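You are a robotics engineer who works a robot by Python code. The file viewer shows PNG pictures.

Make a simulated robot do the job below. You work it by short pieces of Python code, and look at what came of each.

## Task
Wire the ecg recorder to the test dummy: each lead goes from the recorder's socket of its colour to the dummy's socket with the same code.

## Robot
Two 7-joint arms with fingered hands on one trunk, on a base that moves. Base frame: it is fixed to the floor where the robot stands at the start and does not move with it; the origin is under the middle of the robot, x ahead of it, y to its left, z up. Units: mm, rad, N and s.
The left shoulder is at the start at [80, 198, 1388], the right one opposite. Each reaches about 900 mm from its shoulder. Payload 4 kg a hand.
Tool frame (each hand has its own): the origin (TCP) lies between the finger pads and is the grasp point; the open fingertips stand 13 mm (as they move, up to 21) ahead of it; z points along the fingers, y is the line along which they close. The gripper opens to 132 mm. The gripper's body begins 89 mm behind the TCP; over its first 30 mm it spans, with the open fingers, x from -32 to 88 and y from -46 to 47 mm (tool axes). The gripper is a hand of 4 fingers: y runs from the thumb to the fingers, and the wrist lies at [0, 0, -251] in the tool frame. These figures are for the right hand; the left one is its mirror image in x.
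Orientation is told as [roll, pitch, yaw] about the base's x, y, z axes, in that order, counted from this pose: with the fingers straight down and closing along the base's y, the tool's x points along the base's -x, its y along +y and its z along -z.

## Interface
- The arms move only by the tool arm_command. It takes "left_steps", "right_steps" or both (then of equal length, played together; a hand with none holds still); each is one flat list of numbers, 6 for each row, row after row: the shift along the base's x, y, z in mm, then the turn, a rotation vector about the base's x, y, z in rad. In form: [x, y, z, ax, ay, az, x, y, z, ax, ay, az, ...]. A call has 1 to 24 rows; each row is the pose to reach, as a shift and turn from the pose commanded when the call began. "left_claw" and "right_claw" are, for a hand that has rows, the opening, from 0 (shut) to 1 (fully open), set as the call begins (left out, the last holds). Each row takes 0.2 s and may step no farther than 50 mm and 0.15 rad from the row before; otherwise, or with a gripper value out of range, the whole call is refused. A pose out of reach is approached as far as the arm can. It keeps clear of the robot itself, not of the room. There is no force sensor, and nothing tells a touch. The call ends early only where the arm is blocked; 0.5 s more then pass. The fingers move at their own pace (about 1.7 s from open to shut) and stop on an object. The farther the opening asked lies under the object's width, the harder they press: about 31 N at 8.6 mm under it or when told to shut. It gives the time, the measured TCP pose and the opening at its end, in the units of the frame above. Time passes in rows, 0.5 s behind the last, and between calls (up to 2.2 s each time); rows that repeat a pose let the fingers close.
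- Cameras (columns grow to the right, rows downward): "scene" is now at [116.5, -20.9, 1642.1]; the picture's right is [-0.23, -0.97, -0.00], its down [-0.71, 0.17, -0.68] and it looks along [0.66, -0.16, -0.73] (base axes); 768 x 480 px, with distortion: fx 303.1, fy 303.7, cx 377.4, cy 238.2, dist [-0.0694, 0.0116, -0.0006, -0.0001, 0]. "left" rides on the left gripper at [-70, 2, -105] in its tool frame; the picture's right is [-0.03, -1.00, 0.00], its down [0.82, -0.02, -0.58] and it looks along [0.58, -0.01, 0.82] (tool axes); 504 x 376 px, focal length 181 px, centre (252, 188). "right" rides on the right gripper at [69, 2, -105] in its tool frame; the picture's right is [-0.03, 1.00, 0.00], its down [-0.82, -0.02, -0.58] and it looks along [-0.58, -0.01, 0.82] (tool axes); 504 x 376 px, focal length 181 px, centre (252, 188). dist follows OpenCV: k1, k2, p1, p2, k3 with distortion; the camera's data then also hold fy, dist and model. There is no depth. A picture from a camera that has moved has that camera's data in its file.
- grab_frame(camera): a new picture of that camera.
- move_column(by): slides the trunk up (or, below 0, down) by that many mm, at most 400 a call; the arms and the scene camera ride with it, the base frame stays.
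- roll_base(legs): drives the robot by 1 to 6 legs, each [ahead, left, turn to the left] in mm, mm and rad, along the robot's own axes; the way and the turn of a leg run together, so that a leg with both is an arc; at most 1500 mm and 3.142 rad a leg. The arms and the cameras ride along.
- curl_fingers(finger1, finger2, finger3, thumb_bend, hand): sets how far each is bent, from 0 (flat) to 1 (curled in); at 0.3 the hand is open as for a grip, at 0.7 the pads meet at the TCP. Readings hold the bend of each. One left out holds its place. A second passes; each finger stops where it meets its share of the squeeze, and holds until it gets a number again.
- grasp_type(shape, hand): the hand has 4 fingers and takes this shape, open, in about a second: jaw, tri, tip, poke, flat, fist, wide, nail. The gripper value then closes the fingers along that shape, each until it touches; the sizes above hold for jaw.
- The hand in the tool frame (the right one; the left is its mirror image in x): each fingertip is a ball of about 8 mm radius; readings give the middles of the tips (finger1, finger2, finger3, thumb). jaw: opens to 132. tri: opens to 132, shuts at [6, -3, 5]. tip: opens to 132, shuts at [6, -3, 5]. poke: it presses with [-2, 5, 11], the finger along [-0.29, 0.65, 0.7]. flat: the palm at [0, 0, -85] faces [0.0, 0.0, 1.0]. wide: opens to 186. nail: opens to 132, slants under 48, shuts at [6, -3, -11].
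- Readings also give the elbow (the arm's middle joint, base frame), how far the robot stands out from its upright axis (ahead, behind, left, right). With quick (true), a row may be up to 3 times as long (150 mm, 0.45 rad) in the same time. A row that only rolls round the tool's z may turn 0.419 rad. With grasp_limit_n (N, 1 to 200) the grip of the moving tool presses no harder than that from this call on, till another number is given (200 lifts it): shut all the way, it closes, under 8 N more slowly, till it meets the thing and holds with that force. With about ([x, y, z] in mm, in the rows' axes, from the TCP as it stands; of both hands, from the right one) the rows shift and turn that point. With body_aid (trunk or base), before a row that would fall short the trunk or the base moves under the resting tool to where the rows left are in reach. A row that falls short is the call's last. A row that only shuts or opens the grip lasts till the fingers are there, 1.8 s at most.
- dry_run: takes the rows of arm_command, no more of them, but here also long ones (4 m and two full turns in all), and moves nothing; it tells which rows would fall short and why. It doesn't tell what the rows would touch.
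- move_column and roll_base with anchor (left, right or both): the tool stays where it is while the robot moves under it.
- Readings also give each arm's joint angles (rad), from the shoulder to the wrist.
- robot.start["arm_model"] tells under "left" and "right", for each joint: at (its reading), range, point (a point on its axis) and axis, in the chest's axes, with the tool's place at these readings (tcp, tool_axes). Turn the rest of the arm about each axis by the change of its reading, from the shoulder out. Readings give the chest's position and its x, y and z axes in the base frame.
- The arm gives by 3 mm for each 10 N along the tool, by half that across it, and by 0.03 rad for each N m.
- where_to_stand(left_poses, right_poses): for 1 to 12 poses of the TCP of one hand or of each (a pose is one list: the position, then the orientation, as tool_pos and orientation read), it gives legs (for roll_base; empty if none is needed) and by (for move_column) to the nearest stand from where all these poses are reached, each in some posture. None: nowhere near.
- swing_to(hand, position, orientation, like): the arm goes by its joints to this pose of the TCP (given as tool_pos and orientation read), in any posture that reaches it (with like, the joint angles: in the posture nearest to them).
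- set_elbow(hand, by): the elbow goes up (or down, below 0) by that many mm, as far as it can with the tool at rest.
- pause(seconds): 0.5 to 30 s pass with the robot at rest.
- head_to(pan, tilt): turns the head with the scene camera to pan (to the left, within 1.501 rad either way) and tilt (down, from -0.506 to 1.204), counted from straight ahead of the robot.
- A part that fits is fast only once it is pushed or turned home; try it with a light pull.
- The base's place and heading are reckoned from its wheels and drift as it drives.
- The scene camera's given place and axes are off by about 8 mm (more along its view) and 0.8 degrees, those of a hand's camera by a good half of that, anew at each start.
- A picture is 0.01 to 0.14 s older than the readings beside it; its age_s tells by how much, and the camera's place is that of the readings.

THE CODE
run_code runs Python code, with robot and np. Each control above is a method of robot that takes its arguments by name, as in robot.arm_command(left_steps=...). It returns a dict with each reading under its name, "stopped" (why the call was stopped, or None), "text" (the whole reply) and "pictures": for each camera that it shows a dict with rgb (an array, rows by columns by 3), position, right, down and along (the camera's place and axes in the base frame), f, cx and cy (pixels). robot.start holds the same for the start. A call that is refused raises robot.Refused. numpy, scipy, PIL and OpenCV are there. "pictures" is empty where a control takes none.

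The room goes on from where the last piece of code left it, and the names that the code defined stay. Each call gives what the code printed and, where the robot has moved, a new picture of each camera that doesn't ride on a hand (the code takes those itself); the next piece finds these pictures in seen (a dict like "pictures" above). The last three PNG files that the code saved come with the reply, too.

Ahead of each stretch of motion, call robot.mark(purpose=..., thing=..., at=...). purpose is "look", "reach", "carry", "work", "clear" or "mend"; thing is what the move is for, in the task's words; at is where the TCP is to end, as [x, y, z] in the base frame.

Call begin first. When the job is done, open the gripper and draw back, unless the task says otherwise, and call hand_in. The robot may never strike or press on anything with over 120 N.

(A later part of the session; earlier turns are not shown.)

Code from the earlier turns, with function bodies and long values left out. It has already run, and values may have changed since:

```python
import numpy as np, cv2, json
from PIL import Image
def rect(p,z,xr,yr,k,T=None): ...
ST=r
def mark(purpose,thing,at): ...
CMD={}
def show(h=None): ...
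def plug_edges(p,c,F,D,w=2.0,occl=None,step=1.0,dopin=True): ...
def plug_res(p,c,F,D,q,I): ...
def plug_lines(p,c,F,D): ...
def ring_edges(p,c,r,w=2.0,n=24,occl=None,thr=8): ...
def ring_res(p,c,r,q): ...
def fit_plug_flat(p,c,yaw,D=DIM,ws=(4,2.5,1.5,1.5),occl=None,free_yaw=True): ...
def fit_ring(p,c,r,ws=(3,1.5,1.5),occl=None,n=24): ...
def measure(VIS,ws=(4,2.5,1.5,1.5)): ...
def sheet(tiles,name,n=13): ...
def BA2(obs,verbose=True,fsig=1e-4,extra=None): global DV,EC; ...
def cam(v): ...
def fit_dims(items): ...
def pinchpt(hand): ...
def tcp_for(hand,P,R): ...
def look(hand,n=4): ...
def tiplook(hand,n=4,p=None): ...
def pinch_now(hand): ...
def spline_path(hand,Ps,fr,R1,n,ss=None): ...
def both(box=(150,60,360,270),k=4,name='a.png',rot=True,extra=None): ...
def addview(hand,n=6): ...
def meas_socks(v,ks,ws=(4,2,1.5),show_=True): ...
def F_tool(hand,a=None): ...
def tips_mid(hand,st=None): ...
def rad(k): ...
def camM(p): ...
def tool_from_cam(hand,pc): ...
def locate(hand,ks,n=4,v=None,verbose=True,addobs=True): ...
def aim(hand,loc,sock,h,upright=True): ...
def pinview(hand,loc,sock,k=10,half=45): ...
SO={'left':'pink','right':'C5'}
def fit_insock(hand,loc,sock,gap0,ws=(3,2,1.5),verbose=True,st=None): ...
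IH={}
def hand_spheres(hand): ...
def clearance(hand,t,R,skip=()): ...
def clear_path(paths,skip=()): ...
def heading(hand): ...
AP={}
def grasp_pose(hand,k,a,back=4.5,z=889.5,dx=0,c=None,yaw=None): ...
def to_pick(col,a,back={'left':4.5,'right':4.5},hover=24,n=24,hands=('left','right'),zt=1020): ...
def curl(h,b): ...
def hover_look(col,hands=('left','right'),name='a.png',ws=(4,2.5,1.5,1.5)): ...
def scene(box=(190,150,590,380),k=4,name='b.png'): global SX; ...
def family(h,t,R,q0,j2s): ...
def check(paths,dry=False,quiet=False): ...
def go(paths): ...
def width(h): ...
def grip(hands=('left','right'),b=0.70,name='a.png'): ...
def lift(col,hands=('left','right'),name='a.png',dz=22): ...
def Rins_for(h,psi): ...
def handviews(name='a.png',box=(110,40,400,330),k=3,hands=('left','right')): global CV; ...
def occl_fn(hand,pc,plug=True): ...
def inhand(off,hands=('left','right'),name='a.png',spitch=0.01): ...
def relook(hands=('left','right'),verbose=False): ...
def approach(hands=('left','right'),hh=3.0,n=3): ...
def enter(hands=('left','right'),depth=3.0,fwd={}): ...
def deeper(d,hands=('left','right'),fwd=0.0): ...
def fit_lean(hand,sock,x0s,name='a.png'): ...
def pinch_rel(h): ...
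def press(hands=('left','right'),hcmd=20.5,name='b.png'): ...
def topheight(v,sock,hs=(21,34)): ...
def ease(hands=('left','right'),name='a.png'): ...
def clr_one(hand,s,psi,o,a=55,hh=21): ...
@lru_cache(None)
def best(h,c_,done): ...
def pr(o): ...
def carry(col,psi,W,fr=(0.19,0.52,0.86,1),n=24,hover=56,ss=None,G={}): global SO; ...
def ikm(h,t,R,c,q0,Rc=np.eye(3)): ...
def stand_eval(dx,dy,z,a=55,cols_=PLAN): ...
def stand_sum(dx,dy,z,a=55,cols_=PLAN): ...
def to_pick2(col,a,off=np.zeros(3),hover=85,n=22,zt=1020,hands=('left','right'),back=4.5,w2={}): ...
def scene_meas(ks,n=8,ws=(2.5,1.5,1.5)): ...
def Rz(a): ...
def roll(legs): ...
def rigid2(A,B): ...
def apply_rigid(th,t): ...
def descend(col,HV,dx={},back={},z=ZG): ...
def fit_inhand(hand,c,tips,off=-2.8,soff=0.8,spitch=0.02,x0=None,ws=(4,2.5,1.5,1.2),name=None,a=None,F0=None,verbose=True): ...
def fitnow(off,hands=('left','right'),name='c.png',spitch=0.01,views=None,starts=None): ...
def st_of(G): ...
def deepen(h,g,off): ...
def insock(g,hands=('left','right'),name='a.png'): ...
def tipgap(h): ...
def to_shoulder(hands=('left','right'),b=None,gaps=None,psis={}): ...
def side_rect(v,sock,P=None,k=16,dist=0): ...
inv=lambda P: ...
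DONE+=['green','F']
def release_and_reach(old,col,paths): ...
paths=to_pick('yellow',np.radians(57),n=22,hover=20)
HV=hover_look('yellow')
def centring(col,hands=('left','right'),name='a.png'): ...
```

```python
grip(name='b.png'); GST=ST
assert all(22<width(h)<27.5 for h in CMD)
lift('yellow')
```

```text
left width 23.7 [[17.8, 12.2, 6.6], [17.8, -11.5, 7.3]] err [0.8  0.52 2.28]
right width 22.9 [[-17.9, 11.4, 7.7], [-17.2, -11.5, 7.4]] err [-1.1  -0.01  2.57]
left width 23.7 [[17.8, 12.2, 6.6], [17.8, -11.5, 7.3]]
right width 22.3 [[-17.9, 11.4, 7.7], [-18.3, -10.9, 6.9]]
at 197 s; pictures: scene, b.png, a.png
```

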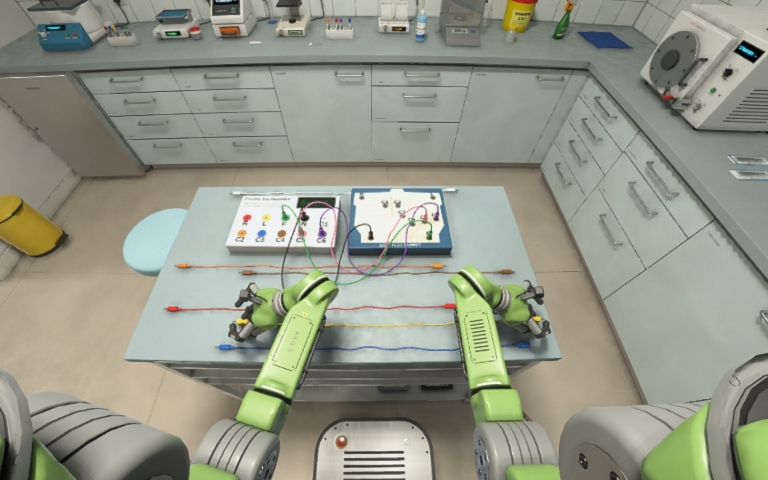

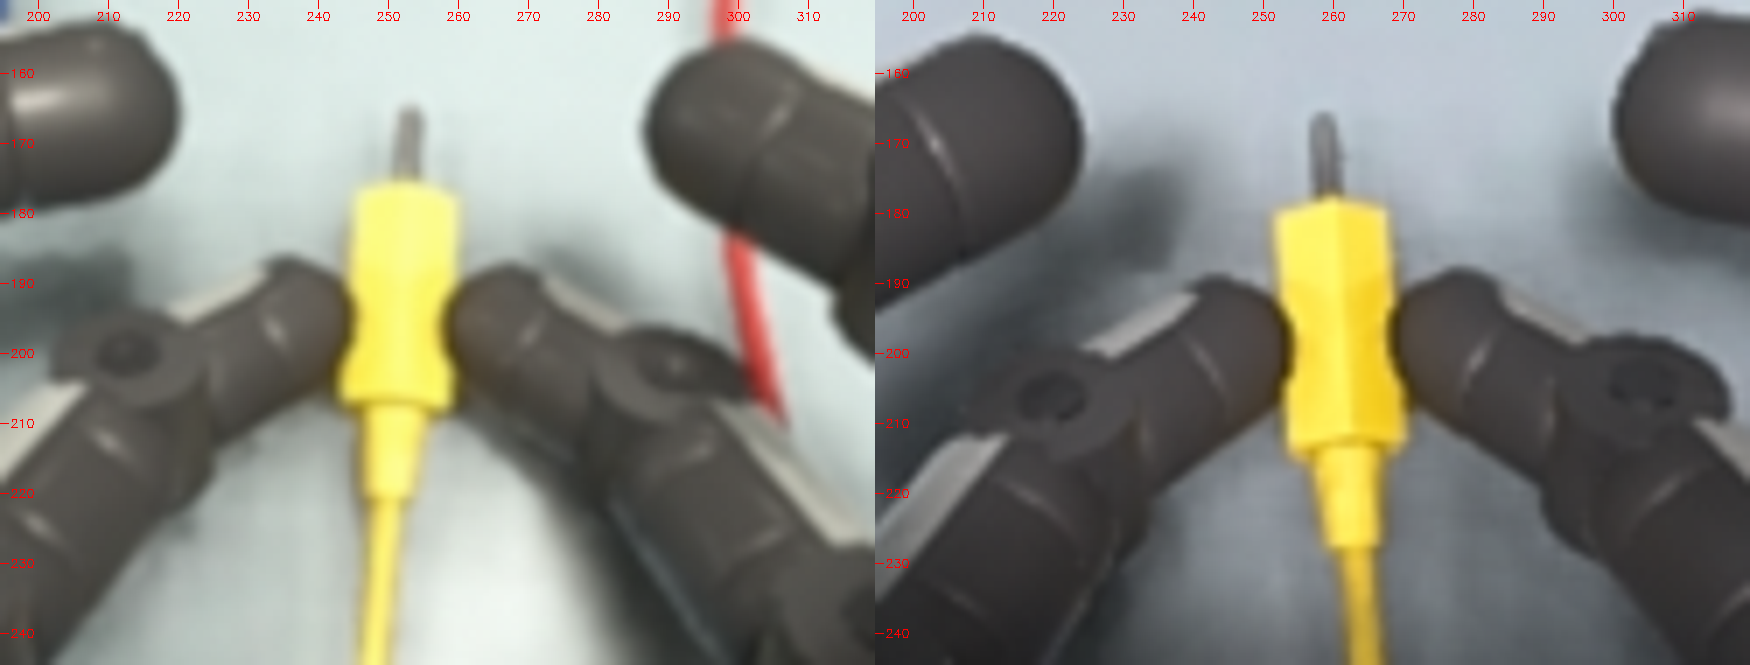

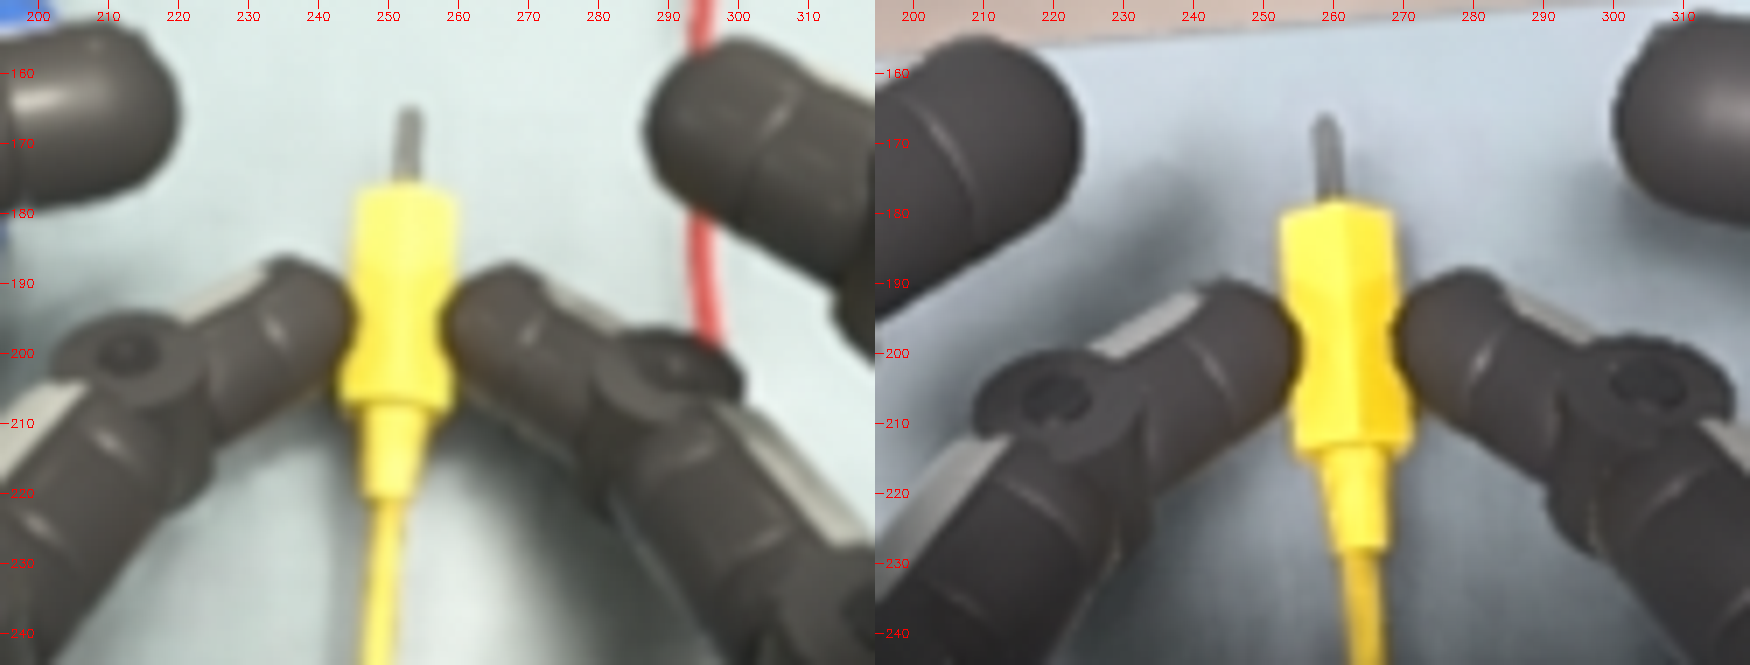

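```python
G=fitnow({'left':-3.6,'right':-4.0})
W={'left':[[755,108,1000],[860,112,1030],[950,135,1005]],'right':[[765,-560,1000],[895,-485,1040],[1035,-432,1030]]}
paths=carry('yellow',{'left':-18,'right':14},W,G=G)
clear_path(paths); print(check(paths,True))
for h in paths: t,R=paths[h][-1]; print(clearance(h,t+[0,0,-33],R))
print([round(np.linalg.norm(a[0]-b[0])) for a,b in zip(paths['left'],paths['right'])])
```

```text
left [ 4.41 -0.34 -3.61] [ 0.44 -1.46  6.53] tip [ 4.22 -0.78 34.92] px [253.11 164.65] score 54
right [ 3.71 -0.43 -4.02] [0.21 2.68 8.96] tip [-5.12 -0.73 34.86] px [258.77 166.01] score 60
left {'table': '41@0', 'box': '41@23', 'plugs': '42@23'}
right {'table': '41@0', 'box': '41@23', 'plugs': '37@23'}
hands apart 213
left 24 step 20 0.123 ik 0.0 min [-0.24 -0.56  0.78  0.64 -0.15 -2.44 -2.15] max [ 0.38  0.26  1.28  1.11  0.82 -1.49 -1.78] end [ 0.37  0.26  0.78  0.64  0.81 -1.49 -1.85] | trunk margin 39 row 7
right 24 step 27 0.124 ik 0.0 min [ 0.01 -0.54  0.53  0.46 -0.31 -2.4  -2.42] max [ 0.11  0.58  1.28  1.09  0.64 -1.23 -1.56] end [ 0.08  0.58  0.53  0.46  0.59 -1.23 -1.61] | trunk margin 25 row 1
every row is in reach
True
{'table': np.float64(53.50276915258678), 'box': np.float64(8.402769152586757), 'plugs': np.float64(25.10316475264254)}
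{'table': np.float64(52.7931003018947), 'box': np.float64(8.273584274719614), 'plugs': np.float64(19.231886067916484)}
[735, 725, 715, 705, 696, 687, 677, 666, 655, 643, 631, 621, 614, 608, 604, 601, 596, 589, 581, 573, 565, 557, 548, 539]
at 197 s; pictures: scene, c.png
```

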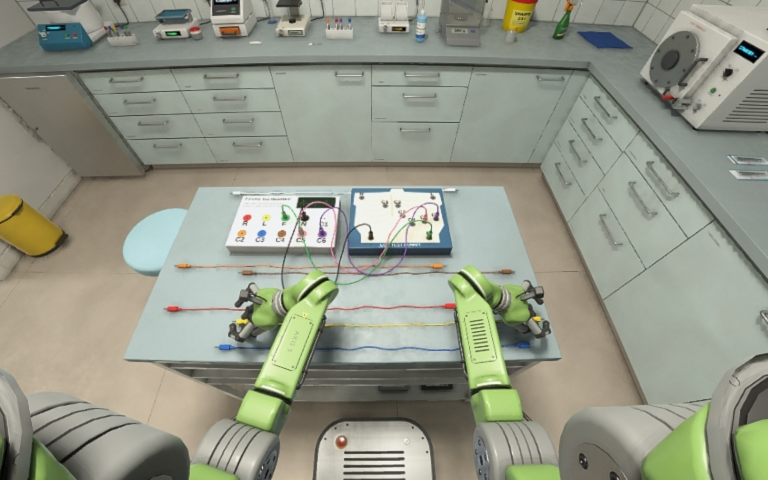

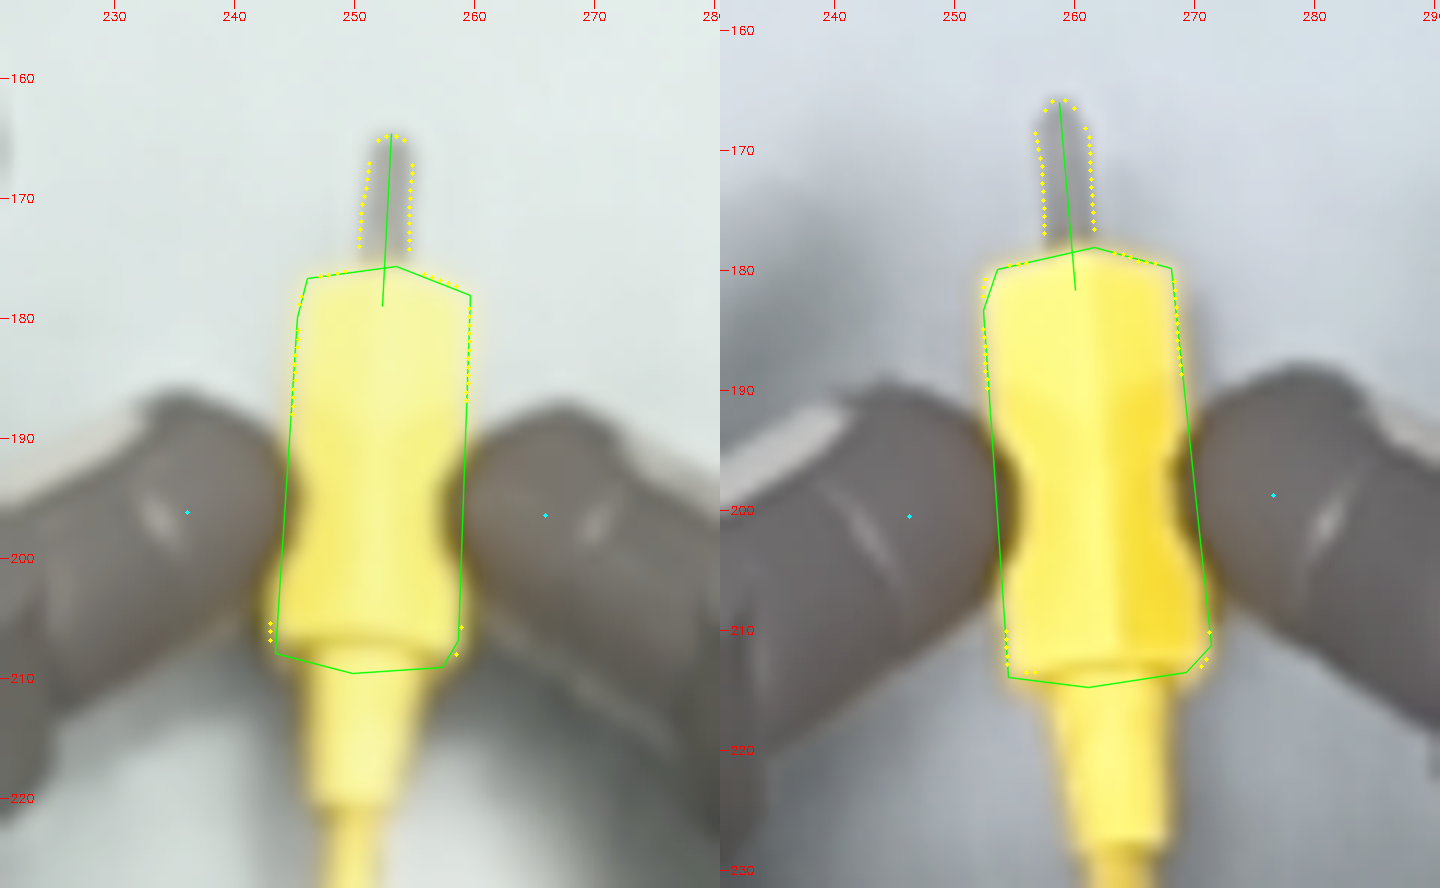

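```python
W={'left':[[755,104,1010],[862,108,1075],[965,130,1045]],'right':[[765,-555,1010],[895,-478,1080],[1050,-422,1055]]}
paths=carry('yellow',{'left':-18,'right':14},W,G=G)
clear_path(paths); assert check(paths,True)
mark('carry','yellow lead',paths['left'][-1][0]); go(paths)
handviews(); scene((190,130,480,340),6)
show()
```

```text
left {'table': '41@0', 'box': '41@23', 'plugs': '42@23'}
right {'table': '41@0', 'box': '41@23', 'plugs': '37@23'}
hands apart 211
left 24 step 22 0.123 ik 0.0 min [-0.24 -0.56  0.78  0.64 -0.14 -2.54 -2.15] max [ 0.37  0.26  1.39  1.11  0.82 -1.49 -1.7 ] end [ 0.37  0.26  0.78  0.64  0.81 -1.49 -1.85] | trunk margin 39 row 7
right 24 step 32 0.124 ik 0.0 min [-0.   -0.54  0.53  0.47 -0.31 -2.51 -2.42] max [ 0.09  0.58  1.37  1.09  0.66 -1.24 -1.52] end [ 0.08  0.58  0.53  0.47  0.59 -1.24 -1.61] | trunk margin 25 row 1
every row is in reach
left t [1006.41  134.39  977.9 ] err [1.33 0.16 1.97] [ 2.96  3.34 -1.6 ] q [0.368, 0.248, 0.815, 0.625, 0.813, -1.496, -1.845] 
   w 40.4 [0.62, 0.67, 0.67, 0.44] [[-17.9, 27.1, -11.5], [17.8, 12.2, 6.6], [17.3, -11.3, 7.5], [-17.4, -28.2, -11.1]]
right t [1087.49 -397.41  974.3 ] err [ 2.07  1.68 -1.6 ] [-5.24  1.54 -6.18] q [0.072, 0.555, 0.564, 0.463, 0.578, -1.237, -1.595] 
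   w 41.2 [0.62, 0.66, 0.68, 0.44] [[18.5, 27.8, -10.1], [-17.9, 11.4, 7.7], [-18.3, -10.9, 6.9], [17.7, -29.2, -10.6]]
at 203 s; pictures: scene, a.png, b.png
```

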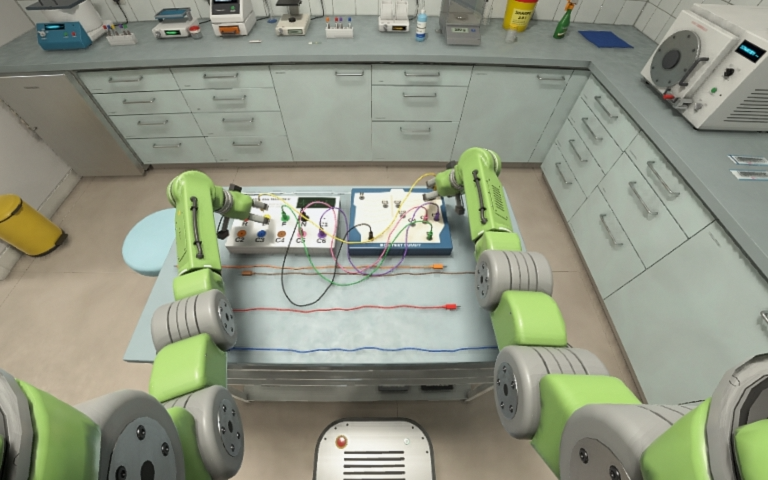

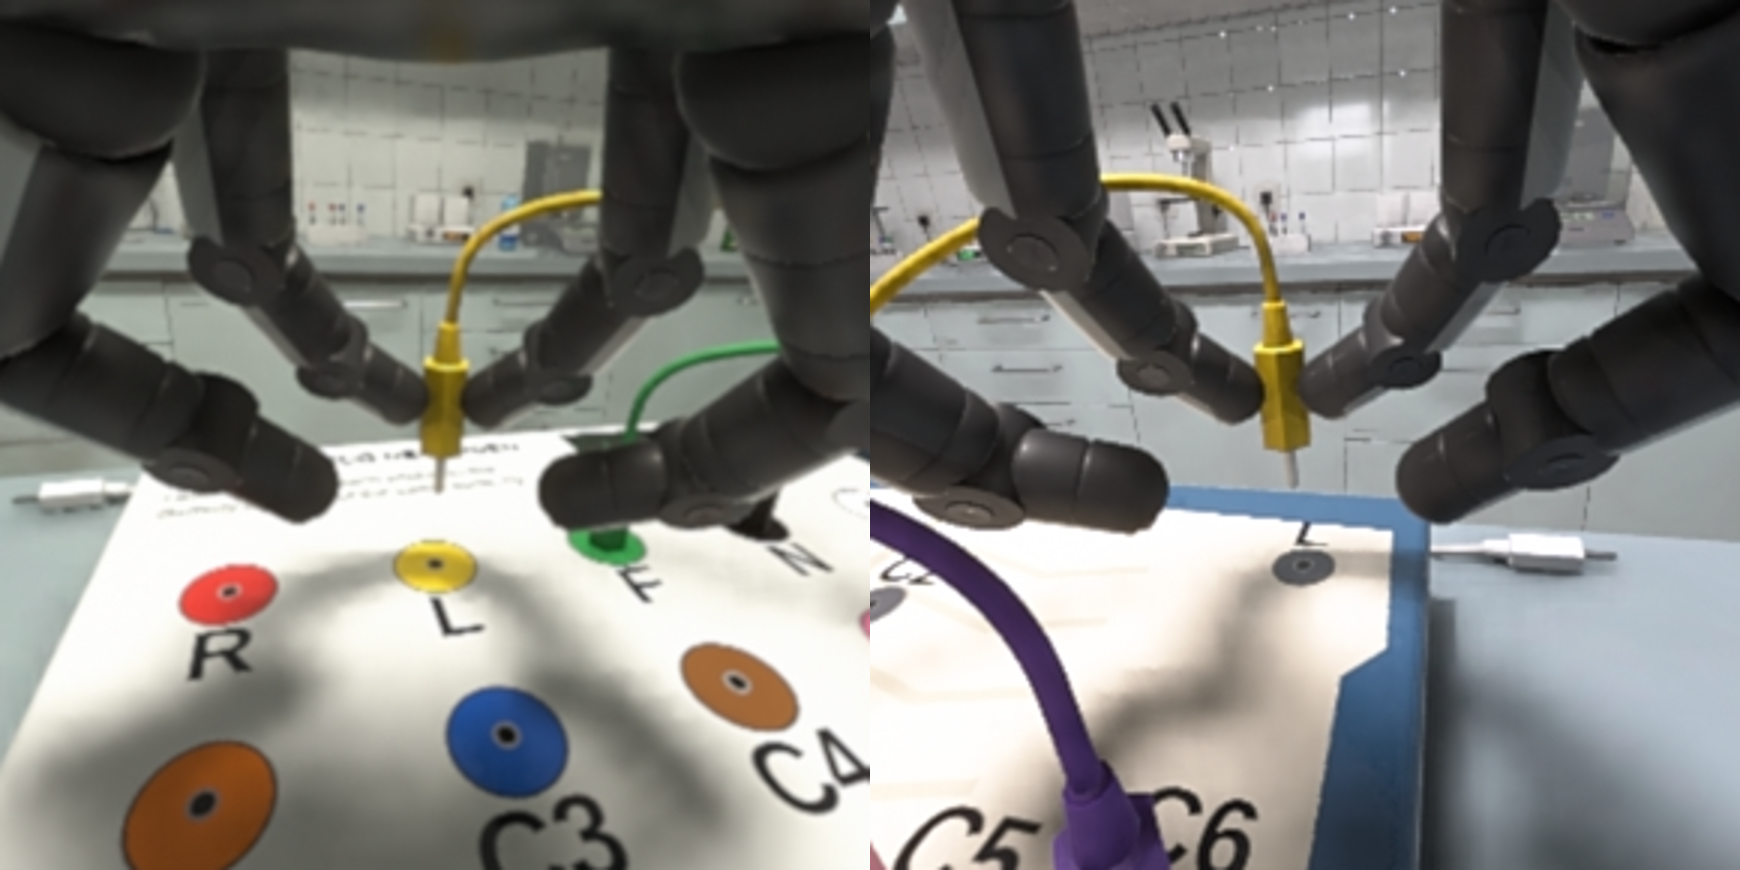

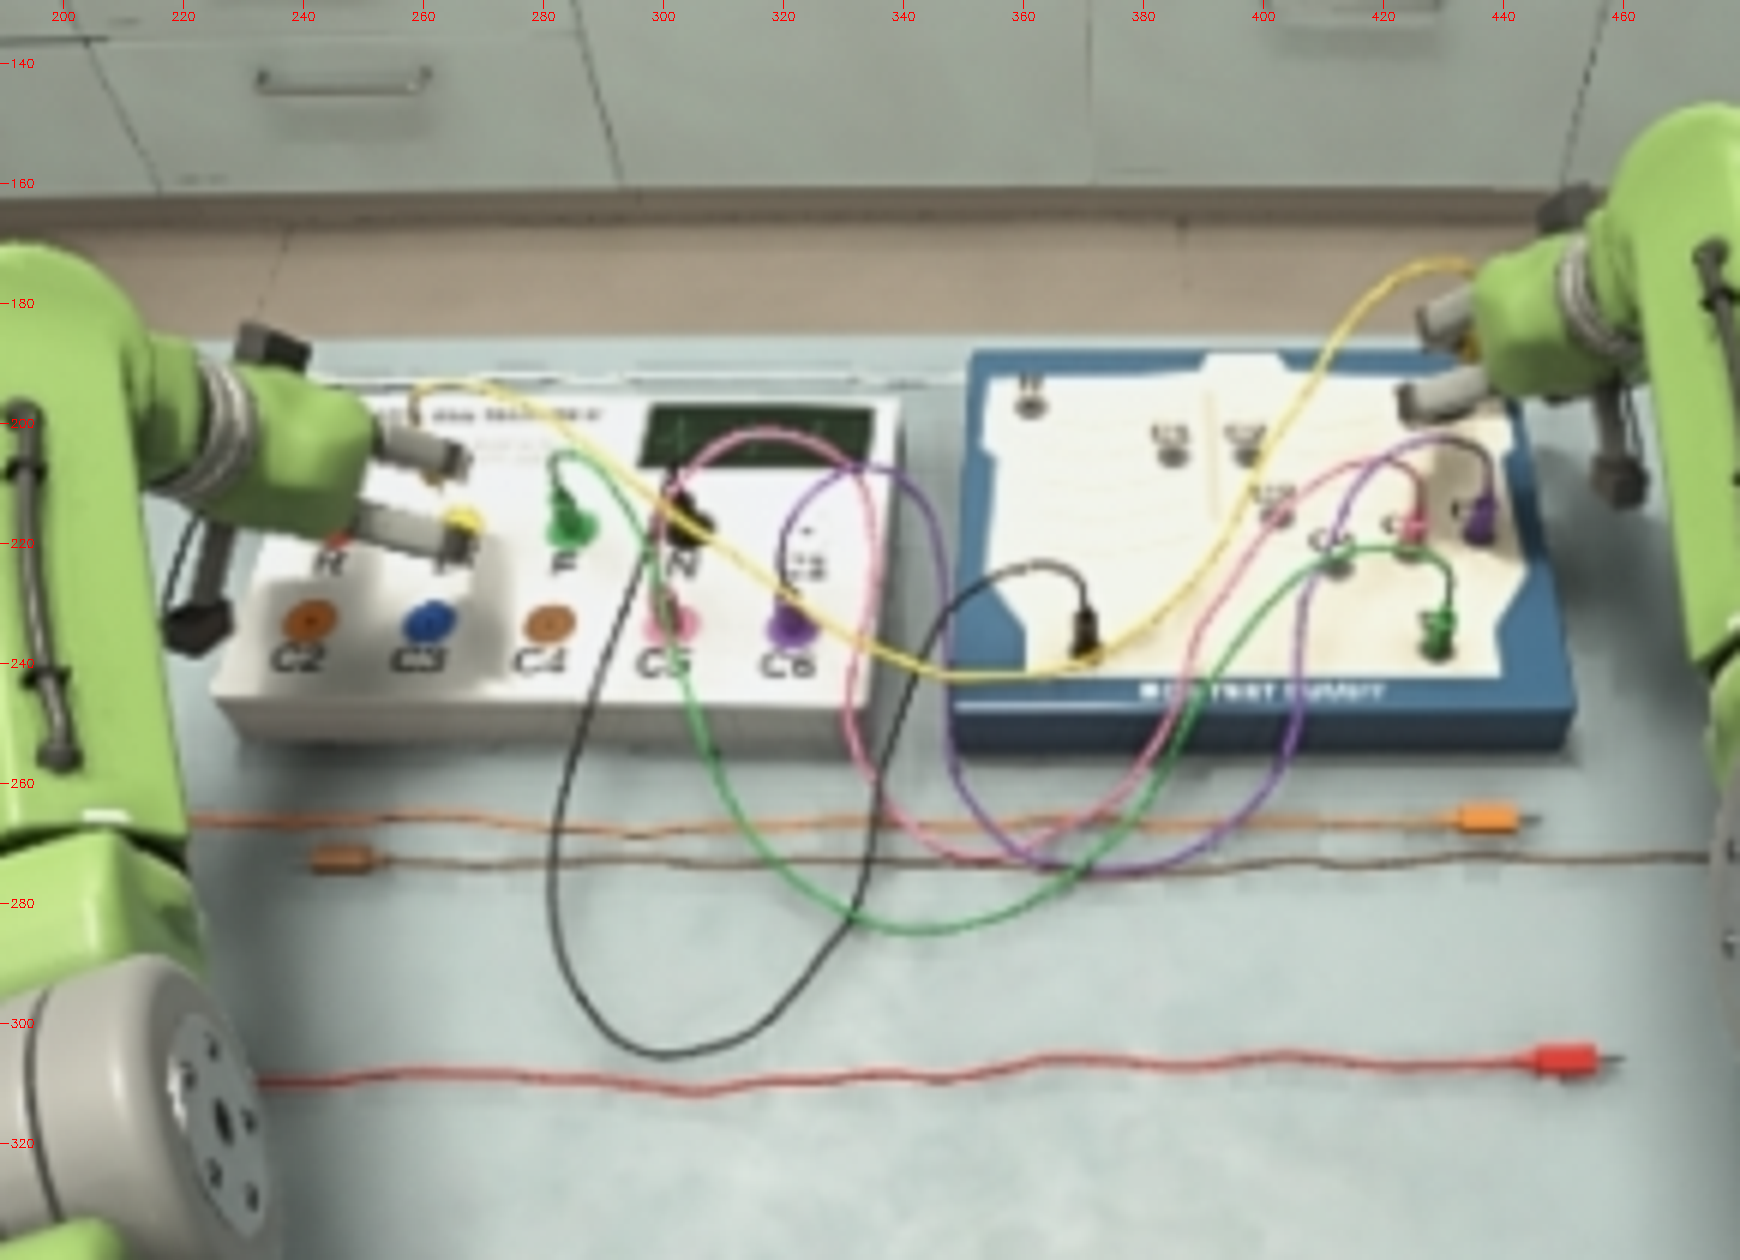

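```python
IH.update(fitnow({'left':-3.6,'right':-3.6},views=CV,starts=st_of(G),name='a.png'))
RG={'left':['yellow','red','brown','blue','orange'],'right':['L']}
LO={h:locate(h,RG[h],v=CV[h]) for h in SO}
for h in SO: aim(h,LO[h],SO[h],3.0)
Image.fromarray(np.hstack([pinview(h,LO[h],SO[h]) for h in SO])).save('b.png')
ims=[rect(cam(v),925.4,(1045,1125),(20,230),7) for v in ('L75',CV['left'],'L57')]
Image.fromarray(np.vstack(ims)).save('c.png')
```

```text
left [ 3.58 -0.35 -3.64] [ 0.37 -2.01  3.6 ] tip [ 4.41 -0.96 34.32] px [253.32 165.17] score 38
right [ 3.07 -0.53 -3.61] [0.39 3.39 6.32] tip [-5.22 -0.97 34.14] px [258.51 166.55] score 48
L92 dv [-0.79  0.35 -1.86] n {'yellow': 36, 'red': 36, 'brown': 36, 'blue': 36, 'orange': 36} {'yellow': [0.01, -0.02], 'red': [0.21, -0.21], 'brown': [-0.07, 0.08], 'blue': [-0.05, 0.36], 'orange': [0.4, 0.18]} t-cmd [ 0.49 -0.17  1.58]
R93 dv [-0.3   0.34 -0.03] n {'L': 36} {'L': [-0.04, -0.0]} t-cmd [ 1.01  1.34 -0.37]
left yellow tip: fwd 0.21 left 0.08 up 25.43  tilt fwd -0.4 left 0.6 deg
right L tip: fwd 1.84 left 1.23 up 24.12  tilt fwd -0.1 left -0.9 deg
at 203 s; pictures: a.png, b.png, c.png
```

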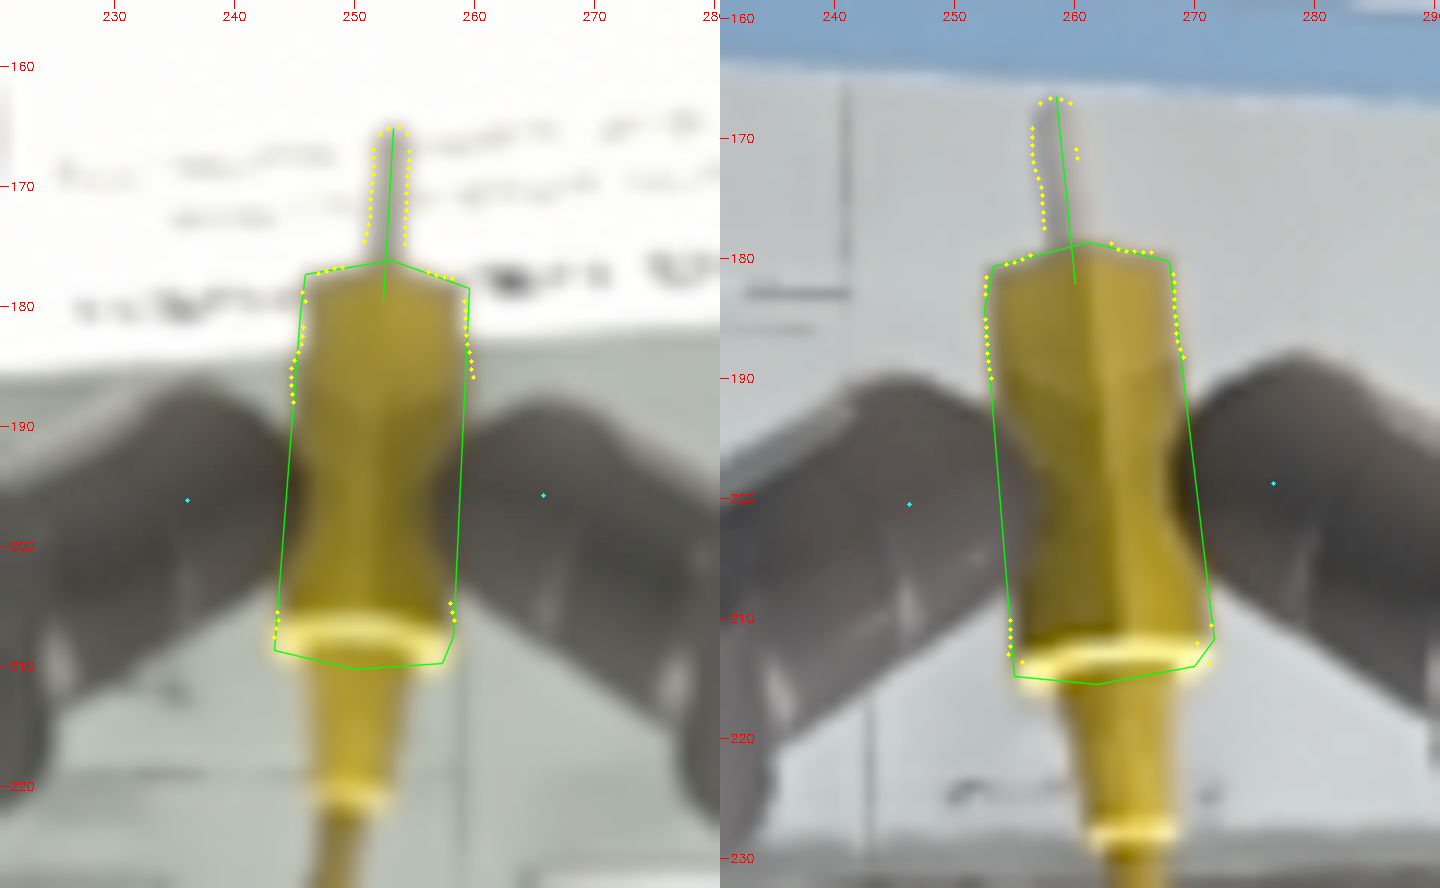

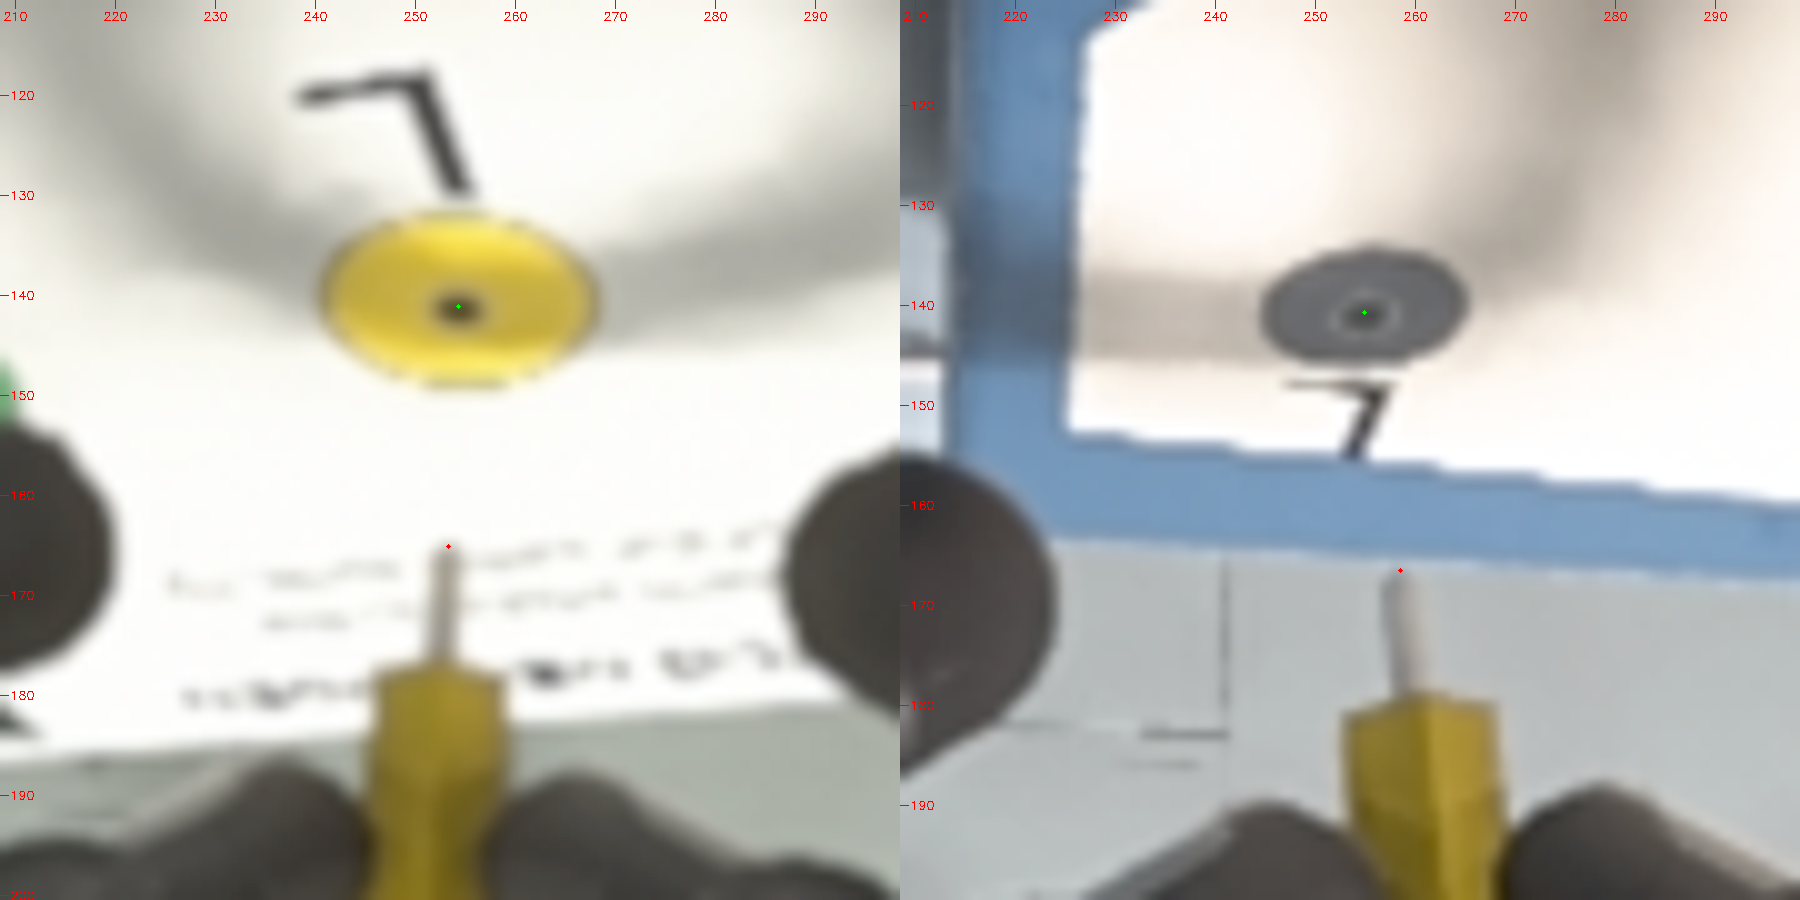

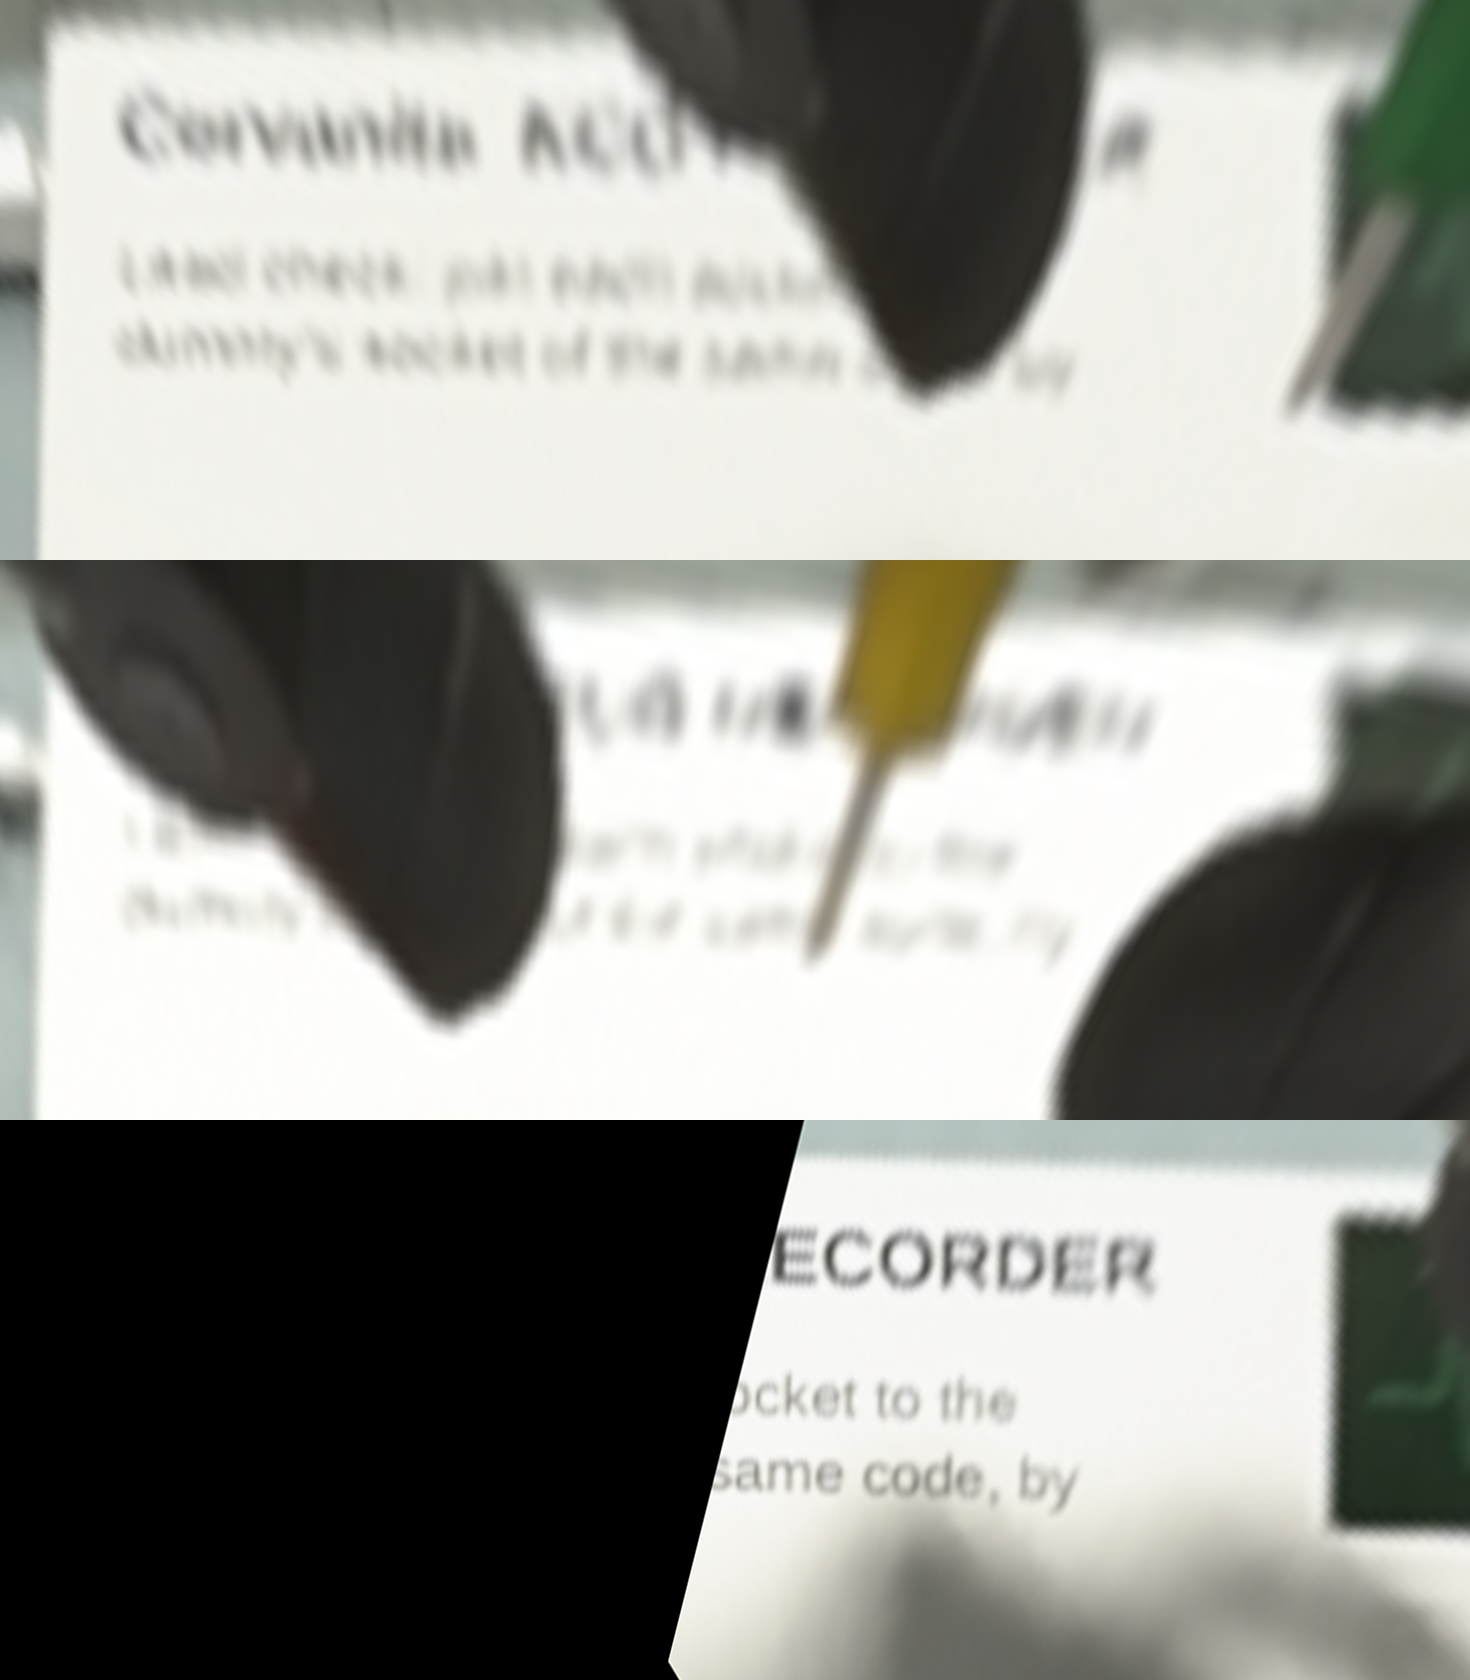

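```python
IH['left']=deepen('left',IH['left'],-4.0); IH['right']=deepen('right',IH['right'],-3.9)
approach()
```

```text
left yellow tip: fwd 0.57 left 0.09 up 25.23  tilt fwd -0.4 left 0.6 deg
right L tip: fwd 2.13 left 1.23 up 23.97  tilt fwd -0.1 left -0.9 deg
L94 dv [-0.39 -0.28 -0.37] n {'yellow': 33, 'red': 19, 'brown': 36, 'blue': 36, 'orange': 36} {'brown': [0.01, -0.01], 'blue': [-0.09, 0.25], 'orange': [0.25, 0.09]} t-cmd [-1.15 -0.92  1.61]
R95 dv [1.44 0.42 0.  ] n {'L': 31} {'L': [-0.01, -0.01]} t-cmd [ 0.69  1.9  -0.35]
left yellow tip: fwd -1.17 left -0.95 up 3.13  tilt fwd 0.2 left 0.2 deg
right L tip: fwd -0.08 left 0.67 up 3.05  tilt fwd 0.1 left 0.0 deg
at 204 s; pictures: scene, a.png
```

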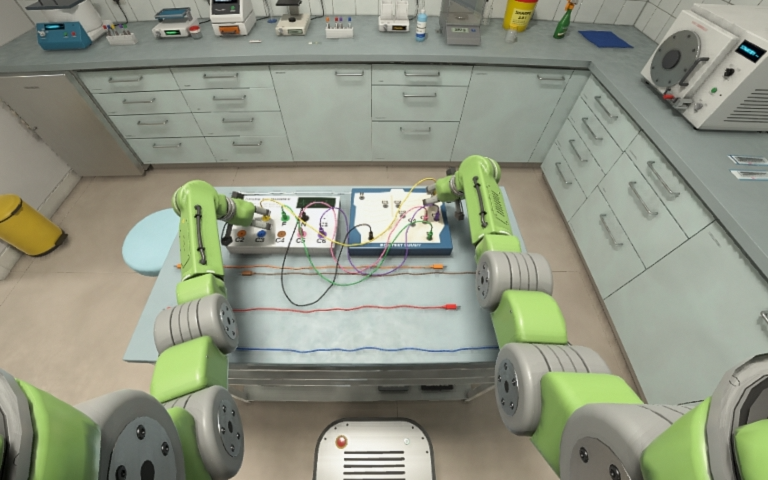

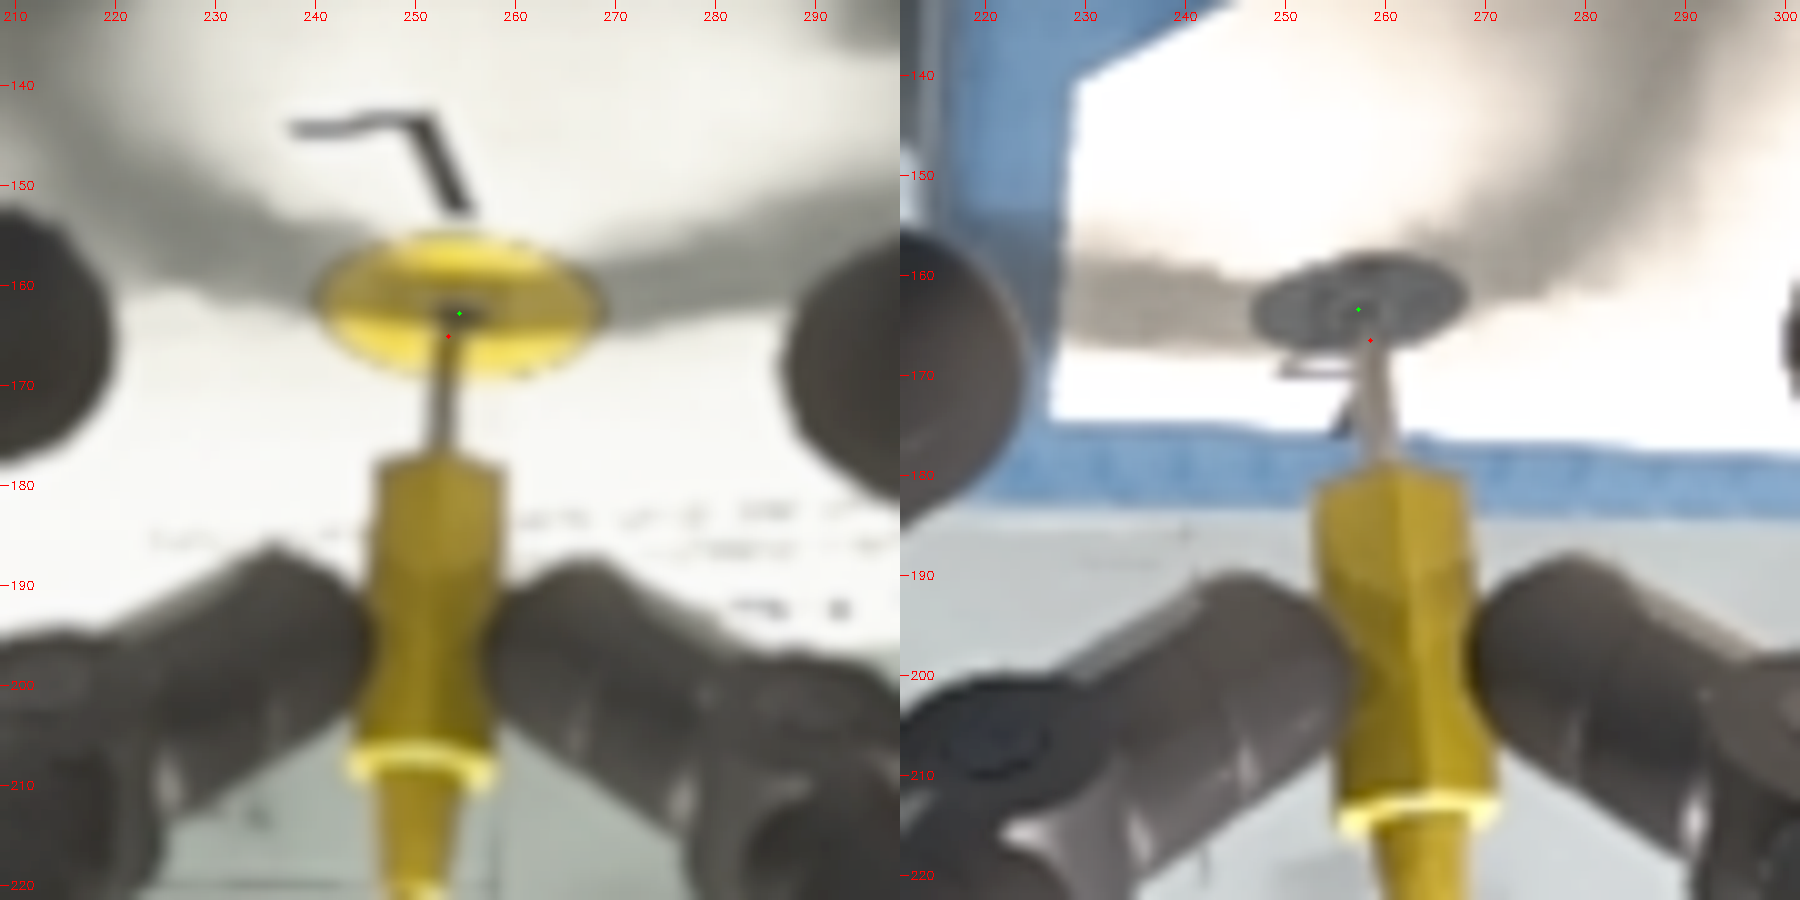

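```python
enter(depth=5,fwd={'left':0,'right':0})
```

```text
left yellow tip: fwd -1.17 left -0.95 up 3.13  tilt fwd 0.2 left 0.2 deg
right L tip: fwd -0.08 left 0.67 up 3.05  tilt fwd 0.1 left 0.0 deg
left yellow tip: fwd 0.12 left 0.49 up -3.79  tilt fwd 0.4 left 0.3 deg
   lag [-0.96 -0.51  2.74] width 23.5
right L tip: fwd -1.19 left 0.26 up -3.03  tilt fwd 0.2 left -0.1 deg
   lag [-0.58  1.82  1.59] width 22.3
at 205 s; pictures: scene, a.png
```

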